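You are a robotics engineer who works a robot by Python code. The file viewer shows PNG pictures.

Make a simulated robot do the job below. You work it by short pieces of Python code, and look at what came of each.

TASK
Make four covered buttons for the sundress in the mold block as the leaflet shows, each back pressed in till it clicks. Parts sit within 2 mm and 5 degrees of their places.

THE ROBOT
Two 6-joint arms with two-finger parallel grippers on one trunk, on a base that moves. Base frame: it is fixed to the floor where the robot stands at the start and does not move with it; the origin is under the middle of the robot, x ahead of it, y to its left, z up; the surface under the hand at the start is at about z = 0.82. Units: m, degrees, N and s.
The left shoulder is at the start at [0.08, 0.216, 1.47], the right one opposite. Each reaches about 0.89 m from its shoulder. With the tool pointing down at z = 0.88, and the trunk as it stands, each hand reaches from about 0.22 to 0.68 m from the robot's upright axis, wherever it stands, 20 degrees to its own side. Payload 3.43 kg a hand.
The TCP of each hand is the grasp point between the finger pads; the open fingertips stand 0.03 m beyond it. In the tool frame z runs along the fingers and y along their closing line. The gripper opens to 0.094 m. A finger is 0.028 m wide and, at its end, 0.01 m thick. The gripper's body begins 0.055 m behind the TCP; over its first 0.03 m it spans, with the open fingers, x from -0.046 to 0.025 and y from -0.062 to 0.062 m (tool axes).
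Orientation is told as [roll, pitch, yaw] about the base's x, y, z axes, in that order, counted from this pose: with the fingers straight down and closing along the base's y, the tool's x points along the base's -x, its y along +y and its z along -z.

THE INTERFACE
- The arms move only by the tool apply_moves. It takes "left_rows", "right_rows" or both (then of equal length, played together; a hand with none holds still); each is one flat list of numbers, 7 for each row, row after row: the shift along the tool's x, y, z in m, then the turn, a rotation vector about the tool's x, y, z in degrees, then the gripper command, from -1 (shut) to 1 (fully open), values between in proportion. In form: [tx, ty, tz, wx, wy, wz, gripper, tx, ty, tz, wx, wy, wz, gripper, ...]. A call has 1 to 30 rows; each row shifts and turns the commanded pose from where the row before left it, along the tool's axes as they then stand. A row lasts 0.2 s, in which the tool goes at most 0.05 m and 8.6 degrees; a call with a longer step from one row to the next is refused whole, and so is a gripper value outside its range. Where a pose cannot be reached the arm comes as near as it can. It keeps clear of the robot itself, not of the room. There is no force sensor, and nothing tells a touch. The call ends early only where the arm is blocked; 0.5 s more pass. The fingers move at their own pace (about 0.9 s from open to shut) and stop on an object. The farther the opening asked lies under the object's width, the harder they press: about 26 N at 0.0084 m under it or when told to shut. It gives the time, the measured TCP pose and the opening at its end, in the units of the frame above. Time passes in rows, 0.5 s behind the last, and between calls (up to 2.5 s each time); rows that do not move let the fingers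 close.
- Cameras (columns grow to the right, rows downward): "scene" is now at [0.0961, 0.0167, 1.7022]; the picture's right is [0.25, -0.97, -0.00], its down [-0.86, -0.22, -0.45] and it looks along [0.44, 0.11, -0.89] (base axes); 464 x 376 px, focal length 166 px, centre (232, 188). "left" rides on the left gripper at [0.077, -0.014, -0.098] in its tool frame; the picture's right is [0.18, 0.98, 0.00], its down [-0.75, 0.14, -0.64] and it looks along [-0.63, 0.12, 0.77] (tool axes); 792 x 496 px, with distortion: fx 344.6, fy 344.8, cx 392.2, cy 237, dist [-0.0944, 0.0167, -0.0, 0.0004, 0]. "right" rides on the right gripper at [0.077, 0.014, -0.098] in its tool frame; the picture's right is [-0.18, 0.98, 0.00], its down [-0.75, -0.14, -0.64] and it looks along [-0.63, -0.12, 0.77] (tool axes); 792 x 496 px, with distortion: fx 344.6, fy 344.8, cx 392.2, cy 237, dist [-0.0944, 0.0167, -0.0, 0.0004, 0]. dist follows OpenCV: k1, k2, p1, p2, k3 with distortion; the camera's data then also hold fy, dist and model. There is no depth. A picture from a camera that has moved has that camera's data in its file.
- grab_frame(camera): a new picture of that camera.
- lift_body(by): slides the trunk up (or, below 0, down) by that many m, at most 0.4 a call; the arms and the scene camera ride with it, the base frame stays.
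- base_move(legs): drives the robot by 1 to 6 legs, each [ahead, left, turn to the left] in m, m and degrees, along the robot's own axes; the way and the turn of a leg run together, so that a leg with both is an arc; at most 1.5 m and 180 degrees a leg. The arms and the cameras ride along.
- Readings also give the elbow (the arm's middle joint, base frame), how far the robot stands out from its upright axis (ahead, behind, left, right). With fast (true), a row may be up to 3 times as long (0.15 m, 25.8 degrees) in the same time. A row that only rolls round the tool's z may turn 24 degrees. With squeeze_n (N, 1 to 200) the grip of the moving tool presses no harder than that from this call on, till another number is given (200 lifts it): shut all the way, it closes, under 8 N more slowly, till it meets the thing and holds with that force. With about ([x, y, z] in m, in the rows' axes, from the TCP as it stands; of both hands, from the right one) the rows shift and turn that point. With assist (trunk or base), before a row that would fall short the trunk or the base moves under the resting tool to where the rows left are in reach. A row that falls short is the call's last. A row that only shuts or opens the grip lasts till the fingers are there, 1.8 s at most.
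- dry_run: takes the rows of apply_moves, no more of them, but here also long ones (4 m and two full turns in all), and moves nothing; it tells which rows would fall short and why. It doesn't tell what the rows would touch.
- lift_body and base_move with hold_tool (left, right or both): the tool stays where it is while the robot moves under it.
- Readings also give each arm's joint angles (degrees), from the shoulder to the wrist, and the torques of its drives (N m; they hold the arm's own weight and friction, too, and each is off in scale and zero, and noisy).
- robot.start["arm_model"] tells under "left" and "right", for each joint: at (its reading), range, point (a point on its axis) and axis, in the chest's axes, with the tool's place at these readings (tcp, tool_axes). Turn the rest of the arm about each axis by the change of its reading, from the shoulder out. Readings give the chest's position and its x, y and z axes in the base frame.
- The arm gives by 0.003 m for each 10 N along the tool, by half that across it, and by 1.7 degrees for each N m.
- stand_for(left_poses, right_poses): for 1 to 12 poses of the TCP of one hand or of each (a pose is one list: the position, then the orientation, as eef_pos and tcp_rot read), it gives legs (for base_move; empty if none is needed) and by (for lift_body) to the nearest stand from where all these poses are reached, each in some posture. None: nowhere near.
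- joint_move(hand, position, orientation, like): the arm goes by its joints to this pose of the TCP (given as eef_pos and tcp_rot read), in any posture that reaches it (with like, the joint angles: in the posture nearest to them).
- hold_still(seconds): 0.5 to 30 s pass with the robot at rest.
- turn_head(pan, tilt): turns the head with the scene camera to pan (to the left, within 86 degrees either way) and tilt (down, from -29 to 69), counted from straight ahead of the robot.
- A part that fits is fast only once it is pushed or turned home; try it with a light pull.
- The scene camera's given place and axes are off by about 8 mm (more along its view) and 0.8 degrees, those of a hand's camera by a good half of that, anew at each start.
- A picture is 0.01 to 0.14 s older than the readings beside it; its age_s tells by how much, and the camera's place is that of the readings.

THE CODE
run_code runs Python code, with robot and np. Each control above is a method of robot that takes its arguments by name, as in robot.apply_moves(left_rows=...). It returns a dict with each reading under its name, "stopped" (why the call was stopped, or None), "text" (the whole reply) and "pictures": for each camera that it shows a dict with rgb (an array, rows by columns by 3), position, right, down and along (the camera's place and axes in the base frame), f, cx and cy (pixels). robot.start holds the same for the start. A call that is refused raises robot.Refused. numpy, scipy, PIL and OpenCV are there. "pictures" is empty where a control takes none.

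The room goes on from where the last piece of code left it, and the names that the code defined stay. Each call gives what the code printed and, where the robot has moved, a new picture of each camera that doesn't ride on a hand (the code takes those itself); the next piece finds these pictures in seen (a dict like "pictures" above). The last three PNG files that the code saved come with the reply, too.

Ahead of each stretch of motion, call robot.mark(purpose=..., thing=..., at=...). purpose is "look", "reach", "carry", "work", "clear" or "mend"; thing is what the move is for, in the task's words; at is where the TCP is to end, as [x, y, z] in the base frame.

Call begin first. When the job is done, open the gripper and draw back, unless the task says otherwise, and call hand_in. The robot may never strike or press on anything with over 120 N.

Request:
begin()

```text
The code runs in /workdir/runs/start0.
time_s: 0.0
left_eef_pos: [0.5678, 0.2912, 1.049]
left_tcp_rot: [0.0, 0.0, -0.1]
left_gripper_width: 0.0939
left_joint angles: [8.9, 25.3, 0.0, 88.9, 0.0, -114.2, -8.9]
left_joint torques: [-1.47, 15.89, -0.67, 7.02, 0.0, -0.45, -0.09]
left_elbow: [0.2671, 0.2446, 1.1562]
right_eef_pos: [0.5759, -0.2769, 1.0497]
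right_tcp_rot: [0.1, 0.0, 0.0]
right_gripper_width: 0.0938
right_joint angles: [7.1, 26.1, 0.0, 87.6, 0.0, -113.8, -7.1]
right_joint torques: [-0.04, 16.97, 0.44, 7.2, -0.06, 0.16, -0.13]
right_elbow: [0.2743, -0.243, 1.1601]
trunk travel left (down, up): [-0.801, 0.039]
robot x, y, heading: [-0.0011, 0.0033, -0.0]
stands out: [0.621, 0.333, 0.354, 0.339]
chest position: [0.0012, -0.0006, 1.4689]
chest axes: [[1.0, 0.0, -0.0003], [0.0, 1.0, 0.0], [0.0003, 0.0, 1.0]]
head pan, tilt: [14.3, 63.1]
at 0 s; pictures: scene
```

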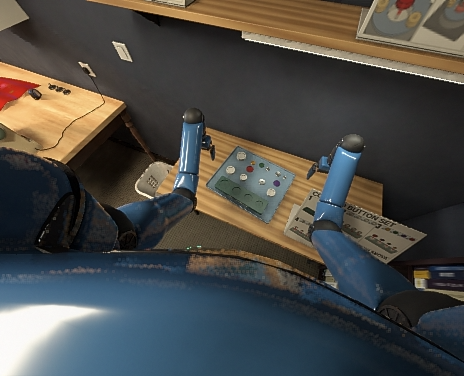

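```python
from PIL import Image
import cv2, json
print(robot.start.keys())
print(robot.start['arm_model'])
P={}
for c in ['scene','left','right']:
    r=robot.grab_frame(camera=c)
    print(r.keys(), r['text'])
    p=r['pictures'][c]; P[c]=p
    print({k:v for k,v in p.items() if k!='rgb'})
    im=Image.fromarray(p['rgb'])
    if c=='scene': im=im.crop((150,100,464,300)).resize((1256,800),Image.LANCZOS)
    else: im=im.resize((1584,992),Image.LANCZOS)
    im.save(c+'0.png')
```

```text
dict_keys(['stopped', 'text', 'time_s', 'left_eef_pos', 'left_tcp_rot', 'left_gripper_width', 'left_joint angles', 'left_joint torques', 'left_elbow', 'right_eef_pos', 'right_tcp_rot', 'right_gripper_width', 'right_joint angles', 'right_joint torques', 'right_elbow', 'trunk travel left (down, up)', 'robot x, y, heading', 'stands out', 'chest position', 'chest axes', 'head pan, tilt', 'pictures', 'arm_model'])
{'left': {'at': [8.87, 25.32, 0.0, 88.92, 0.0, -114.24, -8.87], 'range': [[-107.0, 107.0], [-66.0, 124.0], [0.0, 0.0], [2.0, 147.0], [-164.0, 164.0], [-115.0, 115.0], [-172.0, 172.0]], 'point': [[0.0796, 0.2156, 0.1021], [0.0796, 0.2156, 0.0002], [0.1256, 0.2228, -0.098], [0.2659, 0.2447, -0.3115], [0.3725, 0.2613, -0.3035], [0.567, 0.2917, -0.2148], [0.567, 0.2917, -0.2848]], 'axis': [[-0.0003, 0.0, 1.0], [0.1542, -0.988, 0.0], [0.0, 0.0, 0.0], [0.1542, -0.988, 0.0], [-0.9008, -0.1406, -0.4109], [0.1542, -0.988, 0.0], [-0.0003, -0.0001, 1.0]], 'slides': [False, False, False, False, False, False, False], 'tcp': [0.567, 0.2917, -0.4198], 'tool_axes': [[-1.0, 0.0, -0.0003], [0.0, 1.0, 0.0001], [0.0003, 0.0001, -1.0]]}, 'right': {'at': [7.09, 26.12, 0.0, 87.63, 0.0, -113.75, -7.09], 'range': [[-107.0, 107.0], [-66.0, 124.0], [0.0, 0.0], [2.0, 147.0], [-164.0, 164.0], [-115.0, 115.0], [-172.0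, 172.0]], 'point': [[0.0796, -0.2156, 0.1021], [0.0796, -0.2156, 0.0002], [0.1271, -0.2215, -0.0974], [0.271, -0.2394, -0.3088], [0.3781, -0.2528, -0.3018], [0.5742, -0.2772, -0.2147], [0.5742, -0.2772, -0.2847]], 'axis': [[0.0003, 0.0, -1.0], [-0.1235, -0.9924, 0.0], [0.0, 0.0, 0.0], [-0.1235, -0.9924, 0.0], [0.9082, -0.113, 0.403], [-0.1235, -0.9923, 0.0], [0.0002, -0.0001, -1.0]], 'slides': [False, False, False, False, False, False, False], 'tcp': [0.5743, -0.2772, -0.4197], 'tool_axes': [[-1.0, 0.0001, -0.0002], [0.0001, 1.0, -0.0001], [0.0002, -0.0001, -1.0]]}}
dict_keys(['stopped', 'text', 'taken', 'pictures']) taken
{'position': array([0.0961, 0.0167, 1.7022]), 'right': array([ 2.464e-01, -9.692e-01, -1.000e-04]), 'down': array([-0.8646, -0.2197, -0.4519]), 'along': array([ 0.4379,  0.1114, -0.8921]), 'f': 166.3, 'cx': 232.0, 'cy': 188.0, 'age_s': 0.046}
dict_keys(['stopped', 'text', 'taken', 'pictures']) taken
{'position': array([0.4905, 0.2791, 1.1468]), 'right': array([-1.845e-01,  9.828e-01, -8.000e-04]), 'down': array([0.7524, 0.1418, 0.6432]), 'along': array([ 0.6322,  0.118 , -0.7657]), 'f': 344.6, 'cx': 392.2, 'cy': 237.0, 'fy': 344.8, 'dist': array([-0.0944,  0.0167, -0.    ,  0.0004,  0.    ]), 'model': 'radial', 'age_s': 0.048}
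dict_keys(['stopped', 'text', 'taken', 'pictures']) taken
{'position': array([ 0.4968, -0.2606,  1.1462]), 'right': array([1.847e-01, 9.828e-01, 9.000e-04]), 'down': array([ 0.7538, -0.1422,  0.6416]), 'along': array([ 0.6307, -0.1178, -0.7671]), 'f': 344.6, 'cx': 392.2, 'cy': 237.0, 'fy': 344.8, 'dist': array([-0.0944,  0.0167, -0.    ,  0.0004,  0.    ]), 'model': 'radial', 'age_s': 0.039}
at 0 s; pictures: scene0.png, left0.png, right0.png
```

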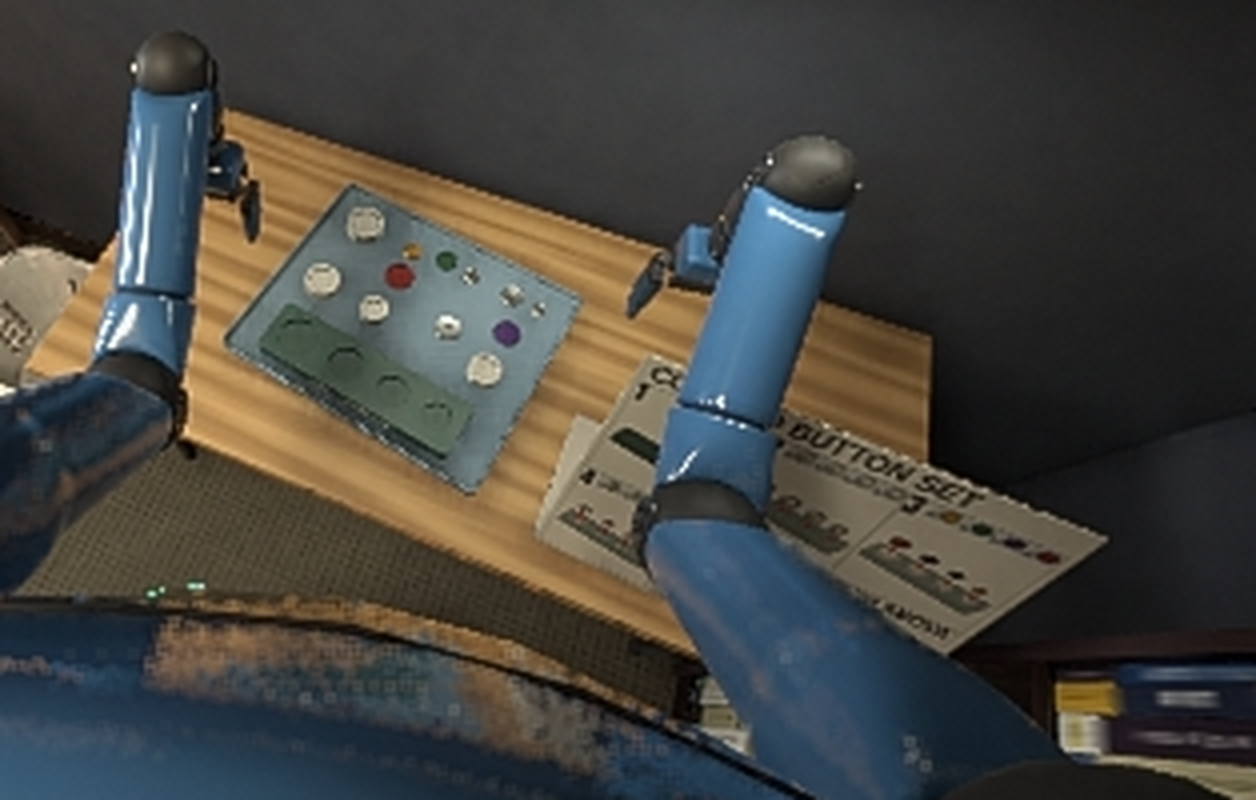

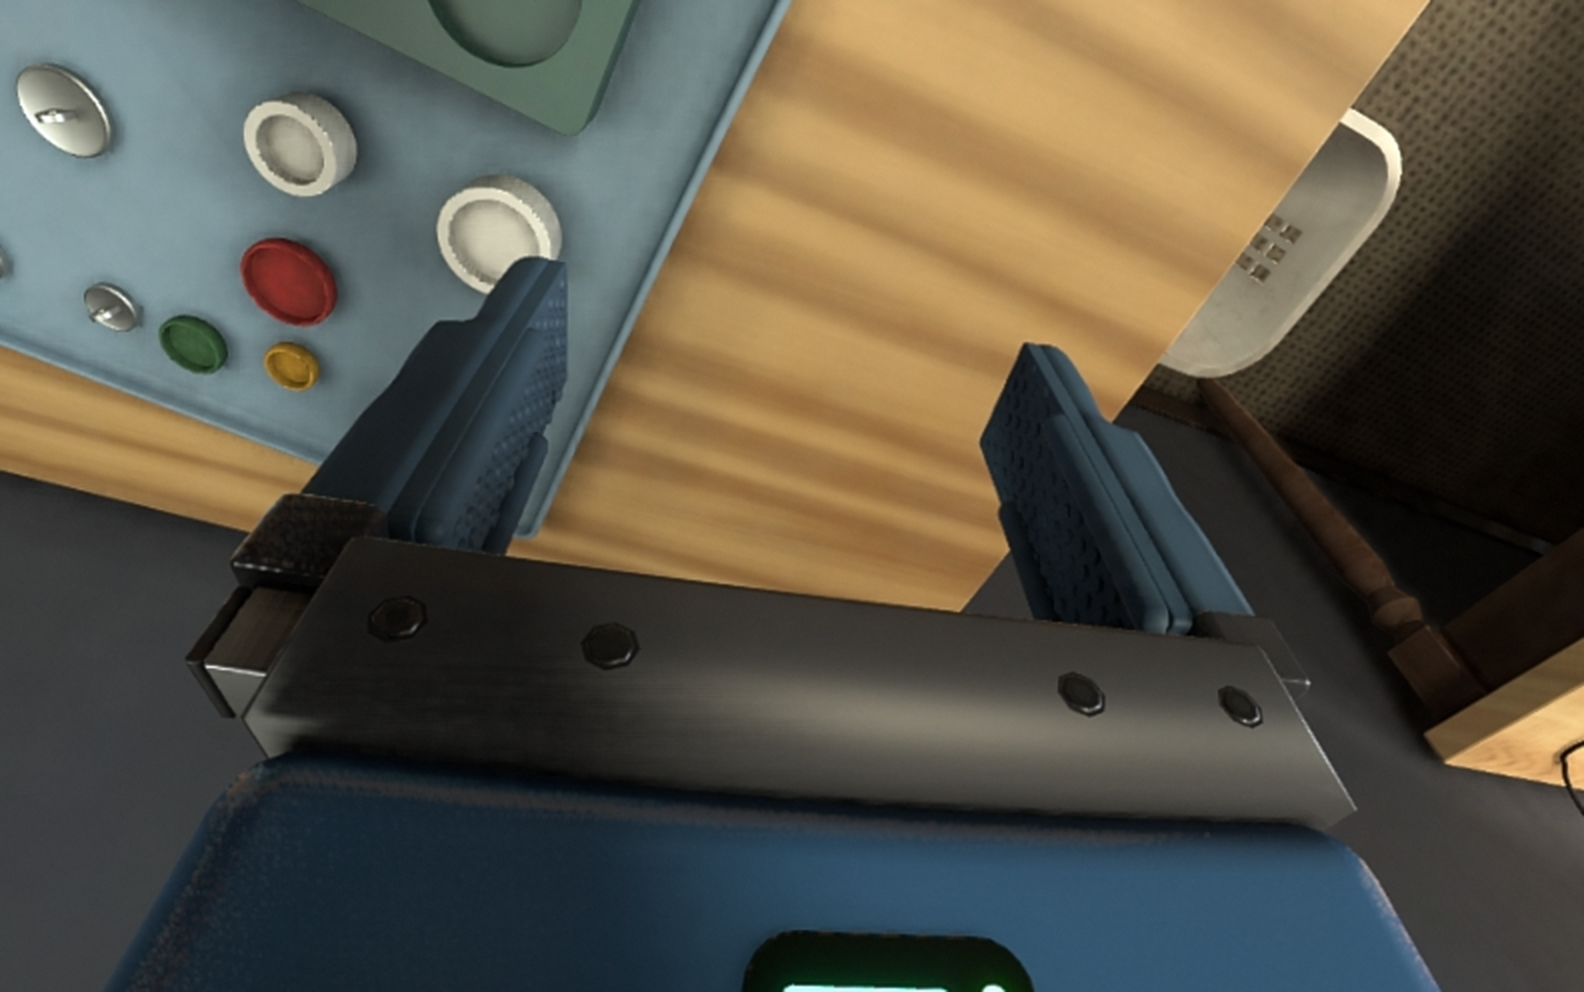

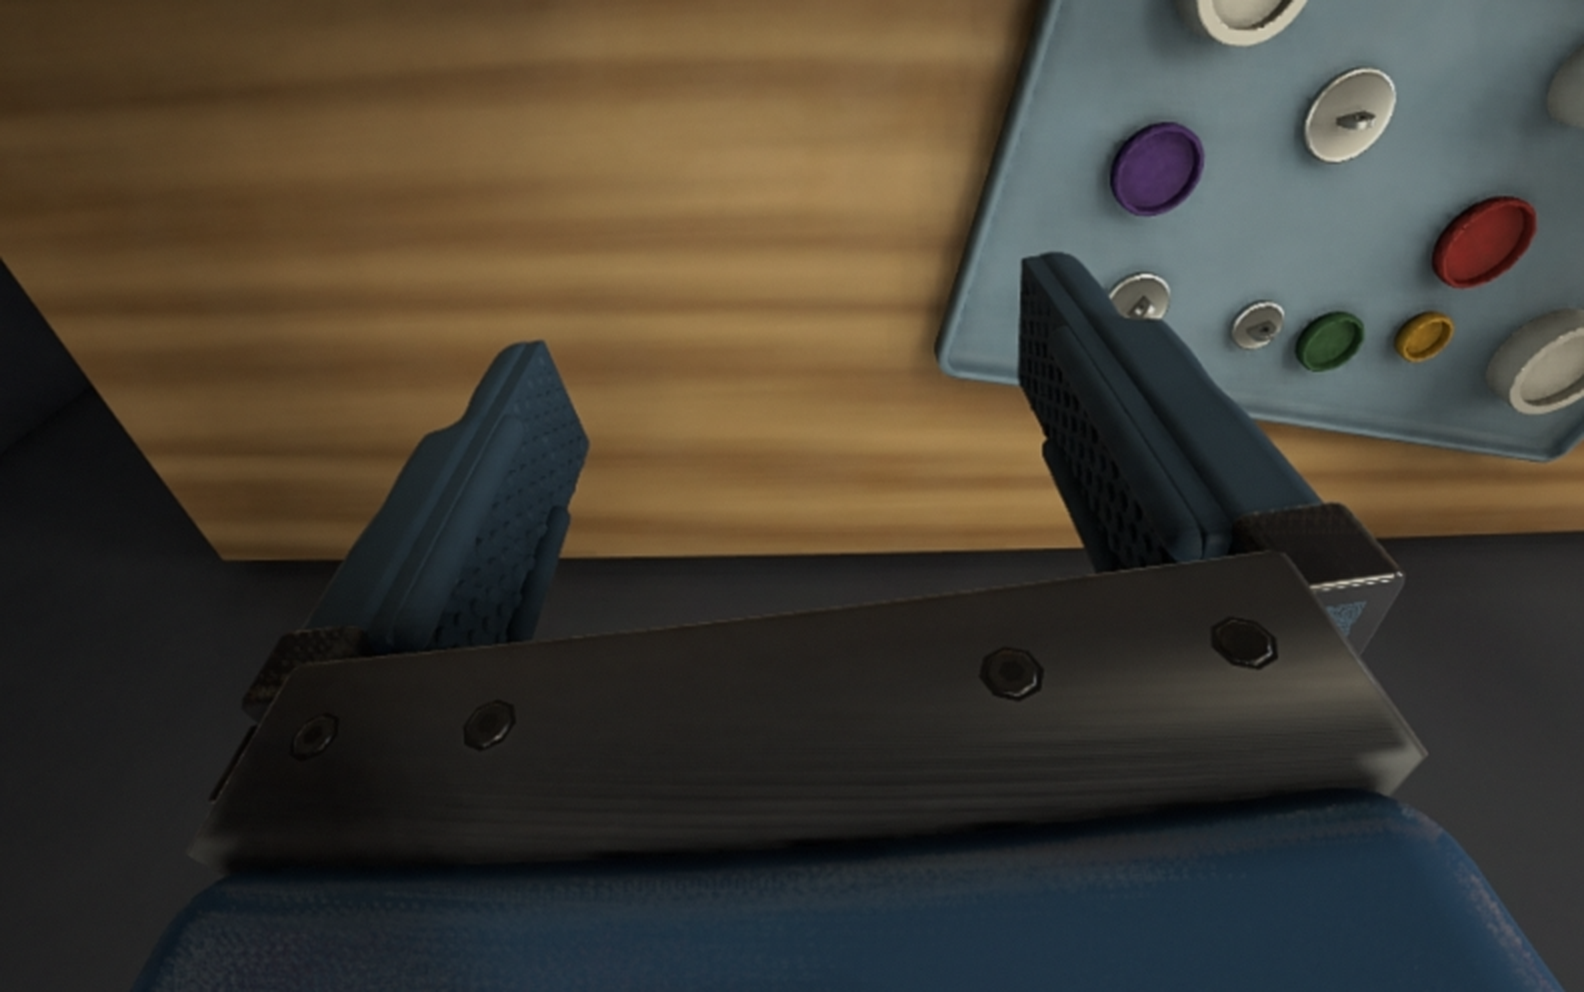

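```python
def avg(c,n=6):
    ps=[robot.grab_frame(camera=c)['pictures'][c] for _ in range(n)]
    p=dict(ps[-1]); p['rgb']=np.mean([q['rgb'].astype(float) for q in ps],0).round().astype(np.uint8)
    return p
S0=avg('scene',10); L0=avg('left'); R0=avg('right')
im=Image.fromarray(S0['rgb'])
im.resize((1392,1128),Image.LANCZOS).save('a.png')
im.crop((275,170,435,280)).resize((1440,990),Image.BICUBIC).save('b.png')
im.crop((200,135,305,230)).resize((1260,1140),Image.BICUBIC).save('c.png')
```

```text
at 0 s; pictures: a.png, b.png, c.png
```

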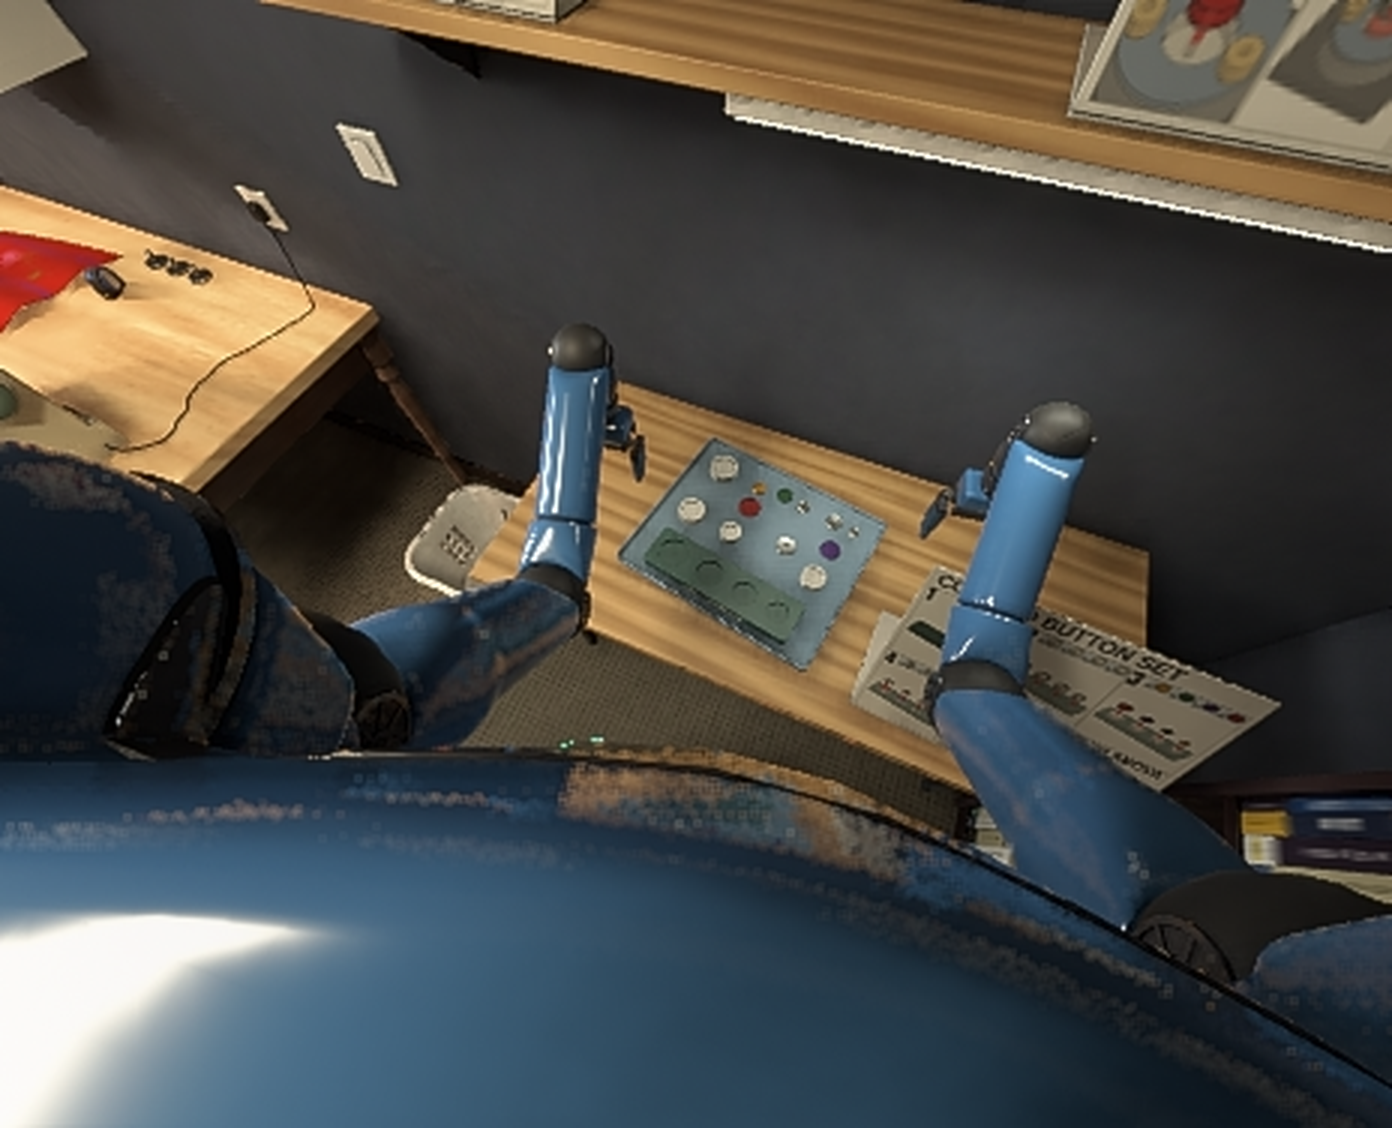

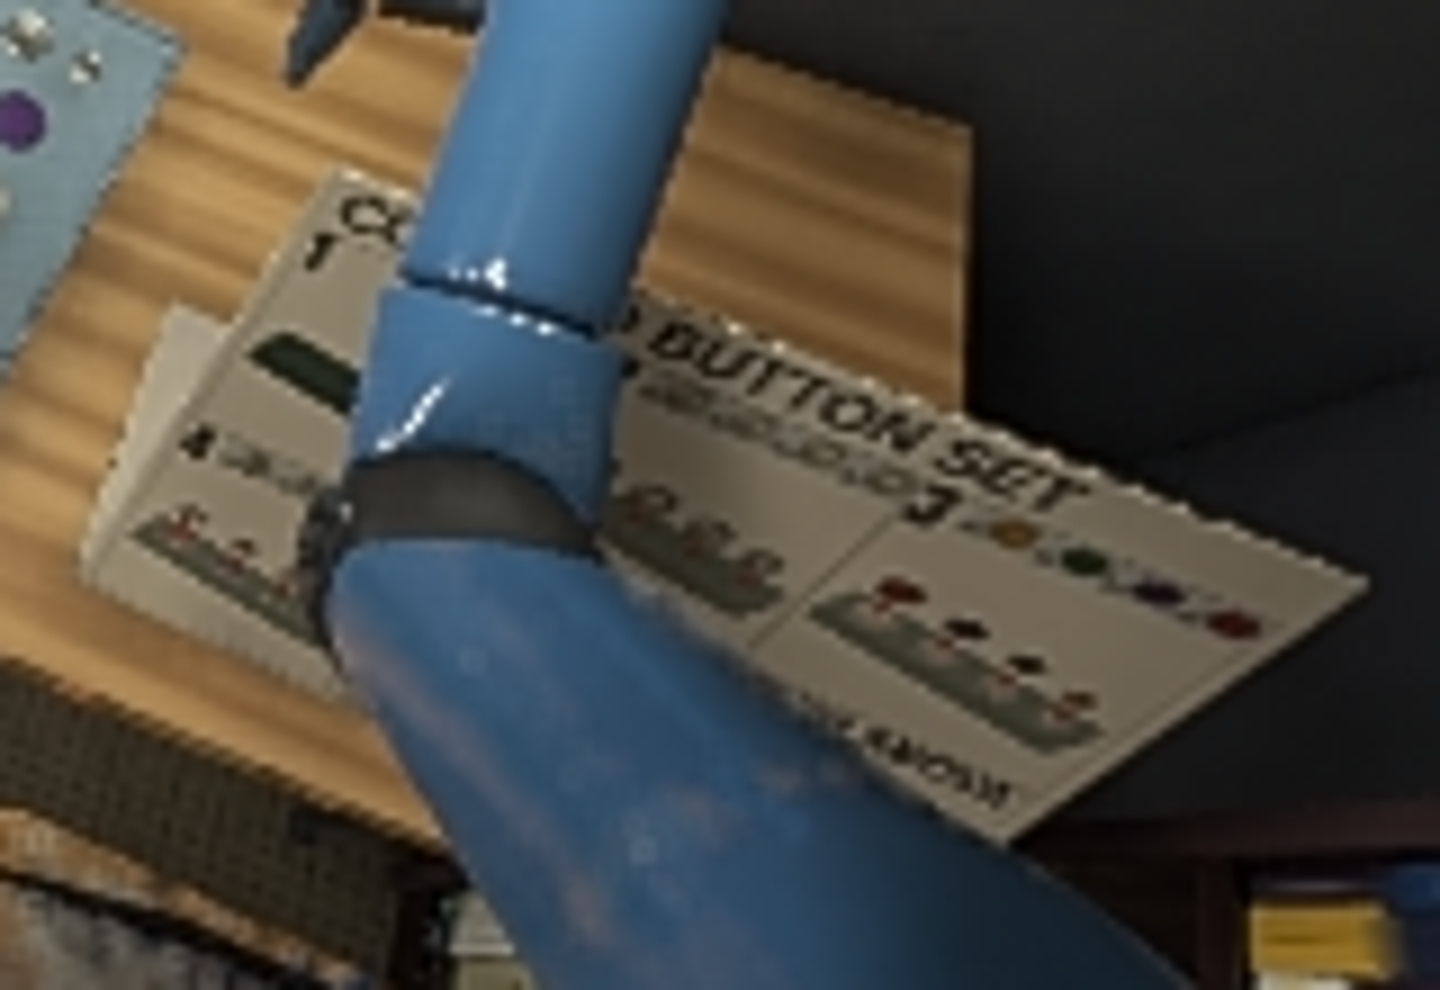

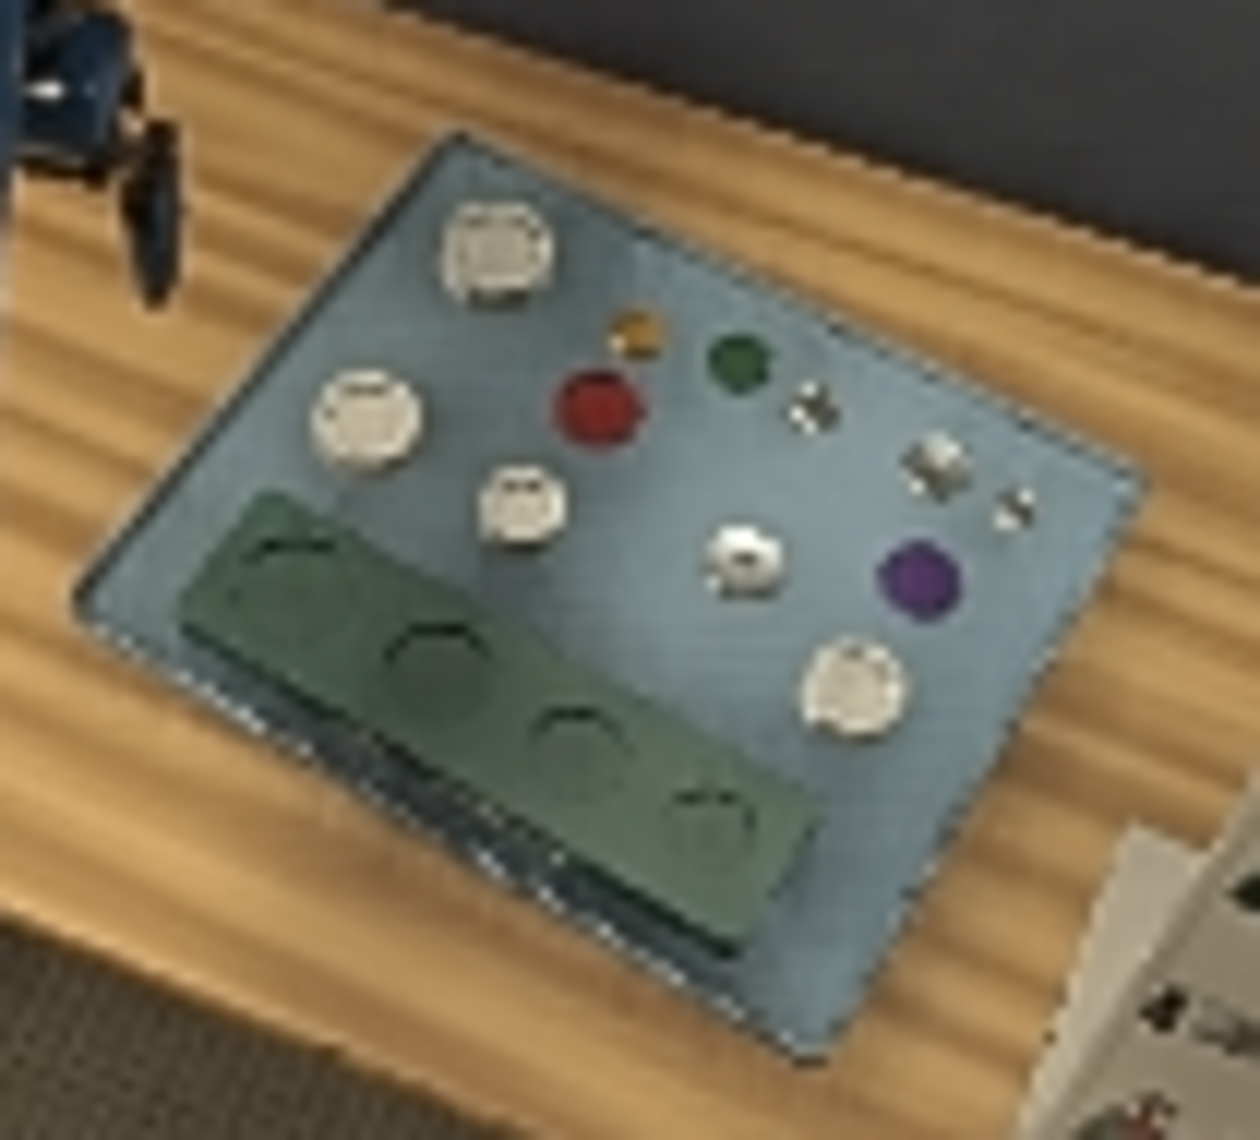

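```python
from scipy.spatial.transform import Rotation as Rot
from scipy.optimize import least_squares
np.set_printoptions(precision=4,suppress=True,linewidth=150)
def camR(p): return np.array([p['right'],p['down'],p['along']]).T
def Kd(p):
    K=np.array([[p['f'],0,p['cx']],[0,p.get('fy',p['f']),p['cy']],[0,0,1.]])
    return K,np.array(p.get('dist',np.zeros(5)),float)
def proj(p,X):
    X=np.atleast_2d(X); c=(X-p['position'])@camR(p)
    K,d=Kd(p); x=c[:,:2]/c[:,2:3]; r2=(x**2).sum(1,keepdims=True)
    xd=x*(1+d[0]*r2+d[1]*r2**2)
    xd=xd+np.c_[2*d[2]*x[:,0]*x[:,1]+d[3]*(r2[:,0]+2*x[:,0]**2), d[2]*(r2[:,0]+2*x[:,1]**2)+2*d[3]*x[:,0]*x[:,1]]
    return xd*[K[0,0],K[1,1]]+K[:2,2]
def ray(p,uv):
    K,d=Kd(p); uv=np.atleast_2d(np.array(uv,float))
    x=cv2.undistortPointsIter(uv[:,None,:],K,d,None,None,(3,50,1e-10))[:,0]
    v=np.c_[x,np.ones(len(x))]@camR(p).T
    return v/np.linalg.norm(v,axis=1,keepdims=True)
def onz(p,uv,z):
    v=ray(p,uv); return p['position']+v*((z-p['position'][2])/v[:,2])[:,None]
def tri(obs):
    A=np.zeros((3,3));b=np.zeros(3)
    for p,uv in obs:
        v=ray(p,uv)[0];M=np.eye(3)-np.outer(v,v);A+=M;b+=M@p['position']
    X=np.linalg.solve(A,b)
    return X,[ (proj(p,X)[0]-uv).round(1) for p,uv in obs]
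o=np.array([275,170]);
TL,TR,RE,BL,BE=[o+np.array(a)/9 for a in [(335,172),(1368,581),(1005,845),(88,585),(338,705)]]
def leaf(x):
    bl=np.array([x[0],x[1],0.825]);e=np.array([np.sin(x[2]),-np.cos(x[2]),0]);n=np.array([np.cos(x[2]),np.sin(x[2]),0])
    u=n*np.cos(x[3])+np.array([0,0,1])*np.sin(x[3])
    return bl,e,u
def res(x):
    bl,e,u=leaf(x)
    X=[bl+u*x[5],bl+u*x[5]+e*x[4],bl+u*x[6]+e*x[4],bl,bl+e*x[7]]
    return (proj(S0,np.array(X))-np.array([TL,TR,RE,BL,BE])).ravel()
s=least_squares(res,[.34,-.2,-.2,.9,.45,.3,.1,.1]);print(s.x,s.fun)
bl,e,u=leaf(s.x);LEAF=np.array([bl,bl+e*s.x[4],bl+e*s.x[4]+u*s.x[5],bl+u*s.x[5]]);print(LEAF)
for n,a,b in [('red',(288,280),(1485,241)),('green',(193,343),(1331,341)),('yel',(290,365),(1425,335)),('bigback',(63,110),(1350,115)),('b2',(110,307),(1258,325))]:
    print(n,tri([(L0,np.array(a)/2),(R0,np.array(b)/2)]))
o=np.array([200,135])
for n,a,z in [('m',(497,250),.845),('m',(366,415),.845),('m',(523,503),.845),('m',(853,687),.845),('red',(598,408),.83),('yel',(637,335),.83),('green',(740,362),.83),('pur',(920,580),.83),('b',(745,560),.83),('b',(812,407),.83),('b',(937,465),.83),('b',(1015,508),.83),('p1',(293,590),.845),('p2',(438,673),.845),('p3',(578,752),.845),('p4',(712,830),.845)]:
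    print(n,onz(S0,o+np.array(a)/12,z))
```

```text
[ 0.3294 -0.2028 -0.2037  1.0287  0.4233  0.2961  0.0967  0.1476] [ 0.3196  0.2584 -0.0729 -0.164   0.1058  0.1434 -0.519  -0.0429  0.0971 -0.2094]
[[ 0.3294 -0.2028  0.825 ]
 [ 0.2438 -0.6174  0.825 ]
 [ 0.3934 -0.6483  1.0786]
 [ 0.479  -0.2337  1.0786]]
red (array([0.6681, 0.0605, 0.8367]), [array([ 0. , -0.3]), array([-0. ,  0.3])])
green (array([ 0.715 , -0.0048,  0.8364]), [array([ 0. , -0.2]), array([-0. ,  0.2])])
yel (array([0.7196, 0.0488, 0.8371]), [array([ 0. , -0.4]), array([0. , 0.4])])
bigback (array([ 0.5989, -0.028 ,  0.8345]), [array([-0.1, -1. ]), array([-0.1,  1. ])])
b2 (array([ 0.7001, -0.0472,  0.8345]), [array([ 0. , -0.6]), array([0. , 0.6])])
m [[0.7556 0.1222 0.845 ]]
m [[0.6371 0.1638 0.845 ]]
m [[0.6059 0.0749 0.845 ]]
m [[ 0.5455 -0.099   0.845 ]]
red [[0.6805 0.0505 0.83  ]]
yel [[0.7308 0.0396 0.83  ]]
green [[ 0.7271 -0.0162  0.83  ]]
pur [[ 0.6201 -0.1249  0.83  ]]
b [[ 0.6099 -0.0387  0.83  ]]
b [[ 0.7085 -0.0573  0.83  ]]
b [[ 0.6891 -0.1247  0.83  ]]
b [[ 0.6734 -0.1662  0.83  ]]
p1 [[0.5303 0.1729 0.845 ]]
p2 [[0.504  0.0939 0.845 ]]
p3 [[0.4803 0.0208 0.845 ]]
p4 [[ 0.4572 -0.0467  0.845 ]]
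at 0 s; pictures: none, as the robot has not moved
```

```python
AM=robot.start['arm_model']
R0T=np.diag([-1.,1,-1])
def rpy2R(rpy): return Rot.from_euler('xyz',rpy,degrees=True).as_matrix()@R0T
def R2rpy(R): return Rot.from_matrix(R@R0T.T).as_euler('xyz',degrees=True)
CH=np.array(robot.start['chest position'])
def fk(h,q,ch=None,pts=False):
    ch=CH if ch is None else ch
    m=AM[h];R=np.eye(3);t=np.zeros(3);J=[]
    for i in range(7):
        a=np.array(m['axis'][i]);p=np.array(m['point'][i])
        J.append(R@p+t+ch)
        if i==2: continue
        Ri=Rot.from_rotvec(a/np.linalg.norm(a)*np.radians(q[i]-m['at'][i])).as_matrix()
        t=R@(p-Ri@p)+t;R=R@Ri
    X=R@np.array(m['tcp'])+t+ch; RR=R@np.array(m['tool_axes']).T
    return (X,RR,np.array(J)) if pts else (X,RR)
IDX=[0,1,3,4,5,6]
def ik(h,X,R,q0=None,ch=None):
    m=AM[h];q0=np.array(m['at'] if q0 is None else q0,float)
    def f(x):
        q=np.zeros(7);q[IDX]=x;a,b=fk(h,q,ch)
        return np.r_[a-X,0.3*Rot.from_matrix(b@R.T).as_rotvec()]
    s=least_squares(f,q0[IDX],method='lm');q=np.zeros(7);q[IDX]=s.x
    rg=np.array(m['range']);mar=np.minimum(q-rg[:,0],rg[:,1]-q)[IDX].min()
    return q,np.abs(s.fun).max(),mar
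CAMT={}
for h,p in [('left',L0),('right',R0)]:
    X=np.array(robot.start[h+'_eef_pos']);R=rpy2R(robot.start[h+'_tcp_rot'])
    CAMT[h]=(R.T@(p['position']-X),R.T@camR(p));print(h,CAMT[h])
def camat(h,X,R):
    p=dict(L0 if h=='left' else R0);p['position']=X+R@CAMT[h][0];C=R@CAMT[h][1];p['right'],p['down'],p['along']=C.T;return p
MASK={}
for h,poly in [('right',[(60,496),(120,340),(145,315),(210,215),(250,170),(275,168),(298,220),(285,320),(545,285),(507,190),(508,125),(535,123),(585,158),(705,285),(718,380),(785,496)]),('left',[(50,496),(92,330),(115,280),(145,245),(215,158),(258,126),(286,128),(286,190),(260,275),(510,305),(488,220),(510,170),(532,170),(575,215),(657,340),(680,410),(722,496)])]:
    m=np.ones((496,792),np.uint8);cv2.fillPoly(m,[np.array(poly)],0);MASK[h]=cv2.erode(m,np.ones((11,11),np.uint8),borderValue=0)
g=np.array([LEAF[0]+(LEAF[1]-LEAF[0])*a+(LEAF[3]-LEAF[0])*b for a in np.linspace(0,1,9) for b in np.linspace(0,1,7)])
def dleaf(X):
    e=LEAF[1]-LEAF[0];u=LEAF[3]-LEAF[0];d=X-LEAF[0]
    a=np.clip(d@e/(e@e),0,1);b=np.clip(d@u/(u@u),0,1)
    return np.linalg.norm(d-a[:,None]*e-b[:,None]*u,axis=1)
nrm=np.cross(LEAF[1]-LEAF[0],LEAF[3]-LEAF[0]);nrm/=np.linalg.norm(nrm);print(nrm)
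rng=np.random.default_rng(0)
for h in ['right','left']:
    m=AM[h];out=[];q0=np.array(m['at']);rg=np.array(m['range'])
    for k in range(30000):
        q=q0+rng.uniform(-1,1,7)*[70,60,0,60,70,110,120];q[2]=0
        if ((q-rg[:,0])[IDX]<3).any() or ((rg[:,1]-q)[IDX]<3).any(): continue
        X,R,J=fk(h,q,pts=True)
        if X[0]<0.25 or X[2]<0.93: continue
        p=camat(h,X,R)
        if (p['position']-LEAF[0])@nrm<0.1: continue
        if ((g-p['position'])@p['along']).min()<0.05: continue
        uv=proj(p,g);ok=(uv[:,0]>0)&(uv[:,0]<791)&(uv[:,1]>0)&(uv[:,1]<495)
        vis=MASK[h][uv[ok,1].astype(int),uv[ok,0].astype(int)].sum()/len(g)
        if vis<0.85: continue
        if dleaf(np.array([X,X+R[:,2]*.03,J[5],J[3],(J[3]+J[5])/2])).min()<0.1: continue
        area=cv2.contourArea(proj(p,LEAF).astype(np.float32))
        out.append((np.abs(q-q0).sum(),vis,area,X,R2rpy(R),q))
    out.sort(key=lambda a:-a[2]/a[0])
    print(h,len(out))
    for o_ in out[:8]: print(round(o_[0]),round(o_[1],2),round(o_[2]),o_[3].round(2),o_[4].round(),o_[5].round())
```

```text
left (array([ 0.0773, -0.0122, -0.0978]), array([[ 0.1862, -0.7522, -0.632 ],
       [ 0.9825,  0.1431,  0.1191],
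       [ 0.0008, -0.6432,  0.7657]]))
right (array([ 0.0791,  0.0165, -0.0965]), array([[-0.1847, -0.7538, -0.6307],
       [ 0.9828, -0.1411, -0.1191],
       [ 0.0008, -0.6418,  0.7669]]))
[-0.8389  0.1733  0.5159]
right 0
left 34
115 0.92 42566 [ 0.45 -0.08  1.02] [-39.  12. -24.] [ -23.   23.    0.   79.   42. -109.   15.]
153 0.87 49656 [ 0.29 -0.14  1.16] [-32. -29. -60.] [ -41.   10.    0.  125.   43. -112.   -2.]
242 0.89 70685 [ 0.44 -0.38  1.26] [-48.  19.   6.] [-48.  48.   0.  74.  38. -86.  72.]
189 0.87 41601 [ 0.4  -0.11  1.03] [-56.  54. -16.] [ -22.   23.    0.   64.   69. -110.   49.]
204 0.92 42640 [ 0.46 -0.25  1.22] [-55.  23. -14.] [ -34.   39.    0.   78.   60. -100.   53.]
230 0.92 47899 [ 0.3  -0.14  1.21] [-49.   2.  -5.] [ -40.    8.    0.  134.   41. -106.   61.]
264 0.86 44381 [ 0.47 -0.36  1.42] [-63.  32.  29.] [-49.  50.   0.  92.  26. -79. 108.]
208 0.92 34860 [ 0.37 -0.12  1.15] [  30.  -28. -131.] [ -38.    6.    0.  127.   26. -100.  -73.]
at 0 s; pictures: none, as the robot has not moved
```

```python
print('edge',onz(S0,np.array([(470,580),(590,632),(940,778),(1148,553),(620,381)])/3,0.82))
print('floor',onz(S0,np.array([(592,640),(930,790),(600,740),(570,745),(410,570),(975,800)])/3,0.0))
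poses=[[.745,.133,.855,0,0,0],[.663,-.155,.855,0,0,0],[.715,-.005,.855,0,0,0],[.447,-.036,.93,0,0,0],[.52,.18,.93,0,0,0],[.447,-.036,.86,0,0,0]]
print(robot.stand_for(left_poses=poses))
im=Image.fromarray(S0['rgb']);a=np.array(im.crop((130,180,360,300))).astype(float)
Image.fromarray((255*(a/255)**0.6).astype(np.uint8)).resize((1610,840),Image.BICUBIC).save('a.png')
for d,lift in [(0.1,-.1),(0.12,-.08),(0.12,-.1),(0.14,-.06),(.08,-.12),(.06,-.14),(0.18,0)]:
    ch=CH+[d,0,lift];o_=[]
    for X in [[.745,.133,.855],[.663,-.155,.852],[.715,-.005,.852],[.447,-.036,.93],[.52,.18,.93]]:
        q,e_,mar=ik('left',np.array(X),rpy2R([0,0,0]),ch=ch);o_.append((round(e_,3),round(q[3]),round(q[5])))
    print(d,lift,o_)
```

```text
edge [[ 0.3866  0.5455  0.82  ]
 [ 0.3437  0.2825  0.82  ]
 [ 0.2485 -0.3544  0.82  ]
 [ 0.7763 -0.7451  0.82  ]
 [ 0.9676  0.4292  0.82  ]]
floor [[ 0.5475  0.5126  0.    ]
 [ 0.3472 -0.6703  0.    ]
 [ 0.2345  0.3735  0.    ]
 [ 0.196   0.4623  0.    ]
 [ 0.639   1.2768  0.    ]
 [ 0.3527 -0.806   0.    ]]
{'stopped': None, 'text': 'legs: [[0.15, -0.15, 0.0], [0.0, 0.0, -15.0]]\nby: 0.0', 'legs': [[0.15, -0.15, 0.0], [0.0, 0.0, -15.0]], 'by': 0.0, 'pictures': {}}
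0.1 -0.1 [(np.float64(0.0), 50, -88), (np.float64(0.0), 18, -72), (np.float64(0.0), 45, -86), (np.float64(0.0), 114, -119), (np.float64(0.0), 118, -120)]
0.12 -0.08 [(np.float64(0.0), 53, -88), (np.float64(0.0), 27, -75), (np.float64(0.0), 49, -85), (np.float64(0.0), 114, -116), (np.float64(0.0), 119, -117)]
0.12 -0.1 [(np.float64(0.0), 58, -92), (np.float64(0.0), 36, -82), (np.float64(0.0), 54, -89), (np.float64(0.0), 117, -120), (np.float64(0.0), 122, -120)]
0.14 -0.06 [(np.float64(0.0), 56, -87), (np.float64(0.0), 30, -75), (np.float64(0.0), 51, -84), (np.float64(0.0), 114, -113), (np.float64(0.0), 120, -113)]
0.08 -0.12 [(np.float64(0.0), 45, -88), (np.float64(0.003), 12, -71), (np.float64(0.0), 40, -85), (np.float64(0.0), 113, -122), (np.float64(0.0), 117, -123)]
0.06 -0.14 [(np.float64(0.0), 39, -87), (np.float64(0.006), 12, -73), (np.float64(0.0), 34, -84), (np.float64(0.0), 112, -125), (np.float64(0.0), 115, -126)]
0.18 0 [(np.float64(0.0), 54, -79), (np.float64(0.0), 12, -60), (np.float64(0.0), 48, -76), (np.float64(0.0), 109, -102), (np.float64(0.0), 116, -101)]
at 0 s; pictures: scene, a.png
```

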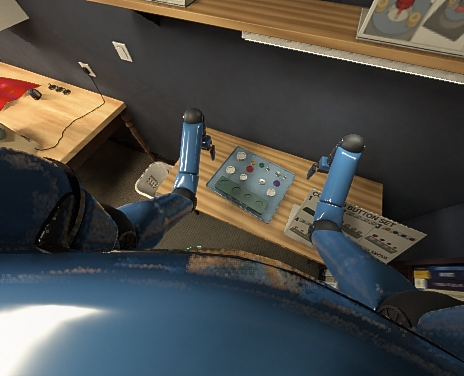

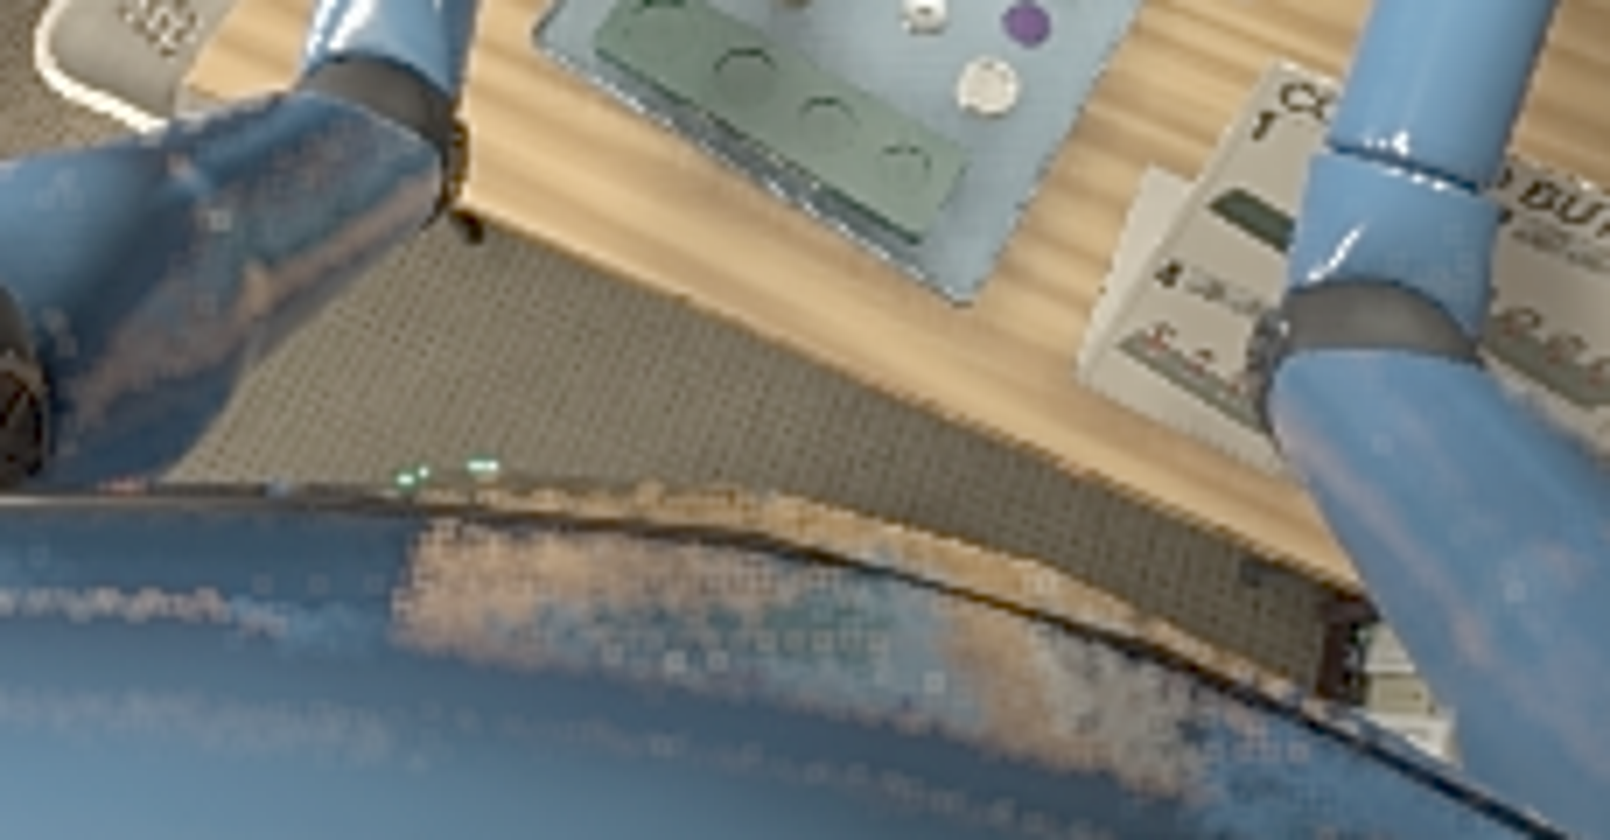

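```python
h='left';m=AM[h];q0=np.array(m['at']);rg=np.array(m['range'])
_,_,JR=fk('right',AM['right']['at'],pts=True)
RP=np.array([JR[1]*(1-t)+JR[3]*t for t in np.linspace(0,1,8)]+[JR[3]*(1-t)+JR[5]*t for t in np.linspace(0,1,8)]+[JR[5]-[0,0,t] for t in np.linspace(0,.23,6)]+[R0['position']])
def score(q):
    if ((q-rg[:,0])[IDX]<3).any() or ((rg[:,1]-q)[IDX]<3).any(): return None
    X,R,J=fk(h,q,pts=True)
    if X[0]<0.28 or X[2]<0.97: return None
    p=camat(h,X,R)
    if ((g-p['position'])@p['along']).min()<0.05: return None
    uv=proj(p,g);ok=(uv[:,0]>0)&(uv[:,0]<791)&(uv[:,1]>0)&(uv[:,1]<495)
    vis=MASK[h][uv[ok,1].astype(int),uv[ok,0].astype(int)].sum()/len(g)
    pts=np.array([X,X+R[:,2]*.03+R[:,1]*.055,X+R[:,2]*.03-R[:,1]*.055,J[5],J[3],(J[3]+J[5])/2,p['position'],X-R[:,2]*.1])
    if dleaf(pts).min()<0.1: return None
    if np.linalg.norm(pts[:,None]-RP[None],axis=2).min()<0.16: return None
    # worst-direction px per mm at lower middle
    c=LEAF[0]+(LEAF[1]-LEAF[0])*.6+(LEAF[3]-LEAF[0])*.25
    e_=(LEAF[1]-LEAF[0])/.4233;u_=(LEAF[3]-LEAF[0])/.296
    Jm=proj(p,np.array([c+e_*.001,c+u_*.001]))-proj(p,c)
    sv=np.linalg.svd(Jm)[1]
    return np.sqrt(sv[0]*sv[1])*0.5+sv[1]*.5-3*(1-vis)-0.0012*np.abs(q-q0).sum(),vis,sv,X,R2rpy(R)
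for st in [[-23,23,0,79,42,-109,15],[-41,10,0,125,43,-112,-2],[-22,23,0,64,69,-110,49]]:
    q=np.array(st,float);b=score(q)
    for k in range(5000):
        qq=q+rng.normal(0,1,7)*rng.choice([1,3,8]);qq[2]=0;s_=score(qq)
        if s_ is not None and (b is None or s_[0]>b[0]): q,b=qq,s_
    print(q.round(),b)
```

```text
[  1.  40.   0.  85.  35. -98.  24.] (np.float64(7063.819746669792), np.float64(0.0), array([26114.6797,  3962.0264]), array([0.6955, 0.114 , 1.2077]), array([-39.1711, -13.254 ,  16.5305]))
[  4.  39.   0.  96.  46. -95.  42.] (np.float64(4696.735382877946), np.float64(0.0), array([24619.2282,  2140.5021]), array([0.6831, 0.1134, 1.2905]), array([-55.6495,  -8.4075,  28.7804]))
[ 25.  12.   0.  53. 112. -60.  23.] (np.float64(11024.56330703955), np.float64(0.0), array([34944.1812,  6725.4953]), array([0.6076, 0.2759, 0.9744]), array([-99.2192,  55.0611,  53.1502]))
at 0 s; pictures: none, as the robot has not moved
```

```python
for st in [[-23,23,0,79,42,-109,15],[-41,10,0,125,43,-112,-2],[-22,23,0,64,69,-110,49]]:
    q=np.array(st,float);b=score(q)
    for k in range(5000):
        qq=q+rng.normal(0,1,7)*rng.choice([1,3,8]);qq[2]=0;s_=score(qq)
        if s_ is not None and s_[1]>0.85 and (b is None or s_[0]>b[0]): q,b=qq,s_
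    print(q.round(),b)
```

```text
[ -19.   17.    0.   90.   39. -108.    7.] (np.float64(0.1912180486204348), np.float64(1.0), array([0.7978, 0.2097]), array([ 0.4534, -0.044 ,  1.0232]), array([-36.7735,   1.794 , -24.8515]))
[ -41.   10.    0.  125.   43. -112.   -2.] None
[-16. -11.   0. 123.  61. -92.  -9.] (np.float64(0.1610224042349574), np.float64(1.0), array([0.7021, 0.2936]), array([ 0.3293, -0.041 ,  1.0962]), array([-57.8799, -28.8327, -22.9076]))
at 0 s; pictures: none, as the robot has not moved
```

```python
h='right';m=AM[h];q0=np.array(m['at']);rg=np.array(m['range'])
e_=(LEAF[1]-LEAF[0])/.4233;u_=(LEAF[3]-LEAF[0])/.296
def score(q,w=0.001):
    if ((q-rg[:,0])[IDX]<3).any() or ((rg[:,1]-q)[IDX]<3).any(): return None
    X,R,J=fk(h,q,pts=True)
    if X[2]<0.95 or J[5][0]<0.0 or (J[5][0]<.25 and J[5][1]>-.3): return None
    p=camat(h,X,R)
    d=g-p['position'];d/=np.linalg.norm(d,axis=1,keepdims=True)
    if (d@p['along']).min()<0.45 or (p['position']-LEAF[0])@nrm<0.1: return None
    uv=proj(p,g);ok=(uv[:,0]>0)&(uv[:,0]<791)&(uv[:,1]>0)&(uv[:,1]<495)
    vis=MASK[h][uv[ok,1].astype(int),uv[ok,0].astype(int)].sum()/len(g)
    pts=np.array([X,X+R[:,2]*.03+R[:,1]*.055,X+R[:,2]*.03-R[:,1]*.055,J[5],J[3],(J[3]+J[5])/2,p['position'],X-R[:,2]*.1])
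    if dleaf(pts).min()<0.09: return None
    c=LEAF[0]+(LEAF[1]-LEAF[0])*.6+(LEAF[3]-LEAF[0])*.25
    Jm=proj(p,np.array([c+e_*.001,c+u_*.001]))-proj(p,c)
    sv=np.linalg.svd(Jm)[1]
    return min(.8,np.sqrt(sv[0]*sv[1])*0.5+sv[1]*.5)-3*(1-vis)-w*np.abs(q-q0).sum(),vis,sv,X,R2rpy(R),np.abs(q-q0).sum()
c_=[]
for k in range(60000):
    q=rng.uniform([-10,-66,0,30,-120,-115,-172],[107,100,0,147,120,115,172]);s_=score(q)
    if s_ is not None: c_.append((s_[0],q))
c_.sort(key=lambda a:-a[0]);print(len(c_))
for _,q in c_[:6]:
    b=score(q)
    for k in range(2500):
        qq=q+rng.normal(0,1,7)*rng.choice([1,3,8]);qq[2]=0;s_=score(qq)
        if s_ is not None and s_[0]>b[0]: q,b=qq,s_
    print(q.round(),b)
```

```text
596
[103.  72.   0. 116. -48. 108. -83.] (np.float64(0.026975983247046753), np.float64(1.0), array([0.5724, 0.5339]), array([ 0.1695, -0.4694,  1.6323]), array([ 66.8216,  -0.1214, -63.4037]), np.float64(516.3763898622457))
[102.  68.   0. 137. -30. 106. -90.] (np.float64(0.0362221835272627), np.float64(1.0), array([0.5863, 0.5442]), array([ 0.1508, -0.3524,  1.5482]), array([ 52.4346, -12.0046, -39.4637]), np.float64(518.2959450378804))
[-24.  73.   0. 126.  16. 107. -60.] (np.float64(-0.03695049914932863), np.float64(1.0), array([0.5271, 0.3247]), array([ 0.2222, -0.2119,  1.5954]), array([ 49.2651,  29.1381, 110.6515]), np.float64(406.19381924011935))
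[  95.   75.    0.   33.   70. -111.   70.] (np.float64(-0.17702563462490506), np.float64(0.9206349206349206), array([0.6135, 0.3439]), array([ 0.2057, -0.8527,  1.3909]), array([  48.747 ,   50.8077, -113.7825]), np.float64(340.52176317369276))
[-19.  87.   0. 134.  19.  94. -70.] (np.float64(-0.02780868815555737), np.float64(1.0), array([0.515 , 0.3616]), array([ 0.1488, -0.2645,  1.6113]), array([ 40.9645,  26.509 , 108.9565]), np.float64(424.34880148072637))
[ 94.  72.   0. 120. -50. 111. -81.] (np.float64(0.024265563150453362), np.float64(1.0), array([0.5744, 0.5259]), array([ 0.211 , -0.4503,  1.6128]), array([ 62.3022,  -0.6843, -58.287 ]), np.float64(513.4543958252157))
at 0 s; pictures: none, as the robot has not moved
```

```python
h='left';m=AM[h];q0=np.array(m['at']);rg=np.array(m['range'])
def score(q,w=0.0008):
    if ((q-rg[:,0])[IDX]<3).any() or ((rg[:,1]-q)[IDX]<3).any(): return None
    X,R,J=fk(h,q,pts=True)
    if X[2]<0.95 or X[0]<.24 or J[5][0]<0.22 or J[5][2]<.97: return None
    p=camat(h,X,R)
    if p['position'][0]<0.2 or p['position'][2]<.92: return None
    d=g-p['position'];d/=np.linalg.norm(d,axis=1,keepdims=True)
    if (d@p['along']).min()<0.45 or (p['position']-LEAF[0])@nrm<0.05: return None
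    uv=proj(p,g);ok=(uv[:,0]>0)&(uv[:,0]<791)&(uv[:,1]>0)&(uv[:,1]<495)
    vis=MASK[h][uv[ok,1].astype(int),uv[ok,0].astype(int)].sum()/len(g)
    pts=np.array([X,X+R[:,2]*.03+R[:,1]*.055,X+R[:,2]*.03-R[:,1]*.055,J[5],J[3],(J[3]+J[5])/2,p['position'],X-R[:,2]*.1])
    if dleaf(pts).min()<0.08 or pts[:,2].min()<.92: return None
    if np.linalg.norm(pts[:,None]-RP[None],axis=2).min()<0.15: return None
    svs=[]
    for a in [.17,.83]:
        c=LEAF[0]+(LEAF[1]-LEAF[0])*a+(LEAF[3]-LEAF[0])*.2
        Jm=proj(p,np.array([c+e_*.001,c+u_*.001]))-proj(p,c)
        svs.append(np.linalg.svd(Jm)[1])
    return svs[1][1]*1.5+svs[0][1]*.3-2*(1-vis)-w*np.abs(q-q0).sum(),vis,svs,X,R2rpy(R),np.abs(q-q0).sum(),p['position']
for st in [[-19,17,0,90,39,-108,7],[-16,-11,0,123,61,-92,-9],[-22,23,0,64,69,-110,49]]:
  for w in [.0008,.0003]:
    q=np.array(st,float);b=score(q,w)
    for k in range(5000):
        qq=q+rng.normal(0,1,7)*rng.choice([1,3,8]);qq[2]=0;s_=score(qq,w)
        if s_ is not None and (b is None or s_[0]>b[0]): q,b=qq,s_
    print(q.round(),b)
```

```text
[ -13.    5.    0.  103.   41. -108.    9.] (np.float64(0.3339489077699297), np.float64(1.0), [array([0.9433, 0.4211]), array([0.6745, 0.2028])], array([0.4101, 0.0083, 1.0163]), array([-38.637 ,   1.0429, -18.1832]), np.float64(120.79174320420283), array([0.3543, 0.0809, 1.1017]))
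[ -14.    5.    0.  100.   41. -105.    8.] (np.float64(0.38729212295648086), np.float64(1.0), [array([0.9745, 0.4239]), array([0.6851, 0.1976])], array([ 0.4113, -0.0013,  1.004 ]), array([-39.8879,   1.1352, -18.133 ]), np.float64(121.16616549239194), array([0.3561, 0.0729, 1.0884]))
[-23. -21.   0. 138.  53. -86.   1.] (np.float64(0.4285518697254926), np.float64(1.0), [array([0.9125, 0.5941]), array([0.6058, 0.2827])], array([ 0.271 , -0.0435,  1.1247]), array([-54.9229, -28.9907, -18.9546]), np.float64(217.20585470554545), array([0.2004, 0.0579, 1.1452]))
[-19. -22.   0. 131.  63. -83.   5.] (np.float64(0.5395718416878491), np.float64(1.0), [array([0.9062, 0.5971]), array([0.6075, 0.2854])], array([ 0.2738, -0.0443,  1.1136]), array([-66.5932, -18.3402, -10.2295]), np.float64(225.54251149912548), array([0.2012, 0.055 , 1.1369]))
[-19. -23.   0. 124.  67. -78.  10.] (np.float64(0.43800828420811333), np.float64(1.0), [array([0.8879, 0.608 ]), array([0.6107, 0.2947])], array([ 0.2767, -0.0467,  1.0788]), array([-70.1631,  -6.9643,  -3.9245]), np.float64(233.01800043612633), array([0.2008, 0.0466, 1.1138]))
[-29. -27.   0. 122.  90. -46.  20.] (np.float64(0.603832533087345), np.float64(0.9523809523809523), [array([1.028 , 0.7315]), array([0.7277, 0.3814])], array([ 0.3003, -0.073 ,  1.1305]), array([-93.3645,  15.9393,  14.1343]), np.float64(308.4489031379389), array([0.206 , 0.0047, 1.158 ]))
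at 0 s; pictures: none, as the robot has not moved
```

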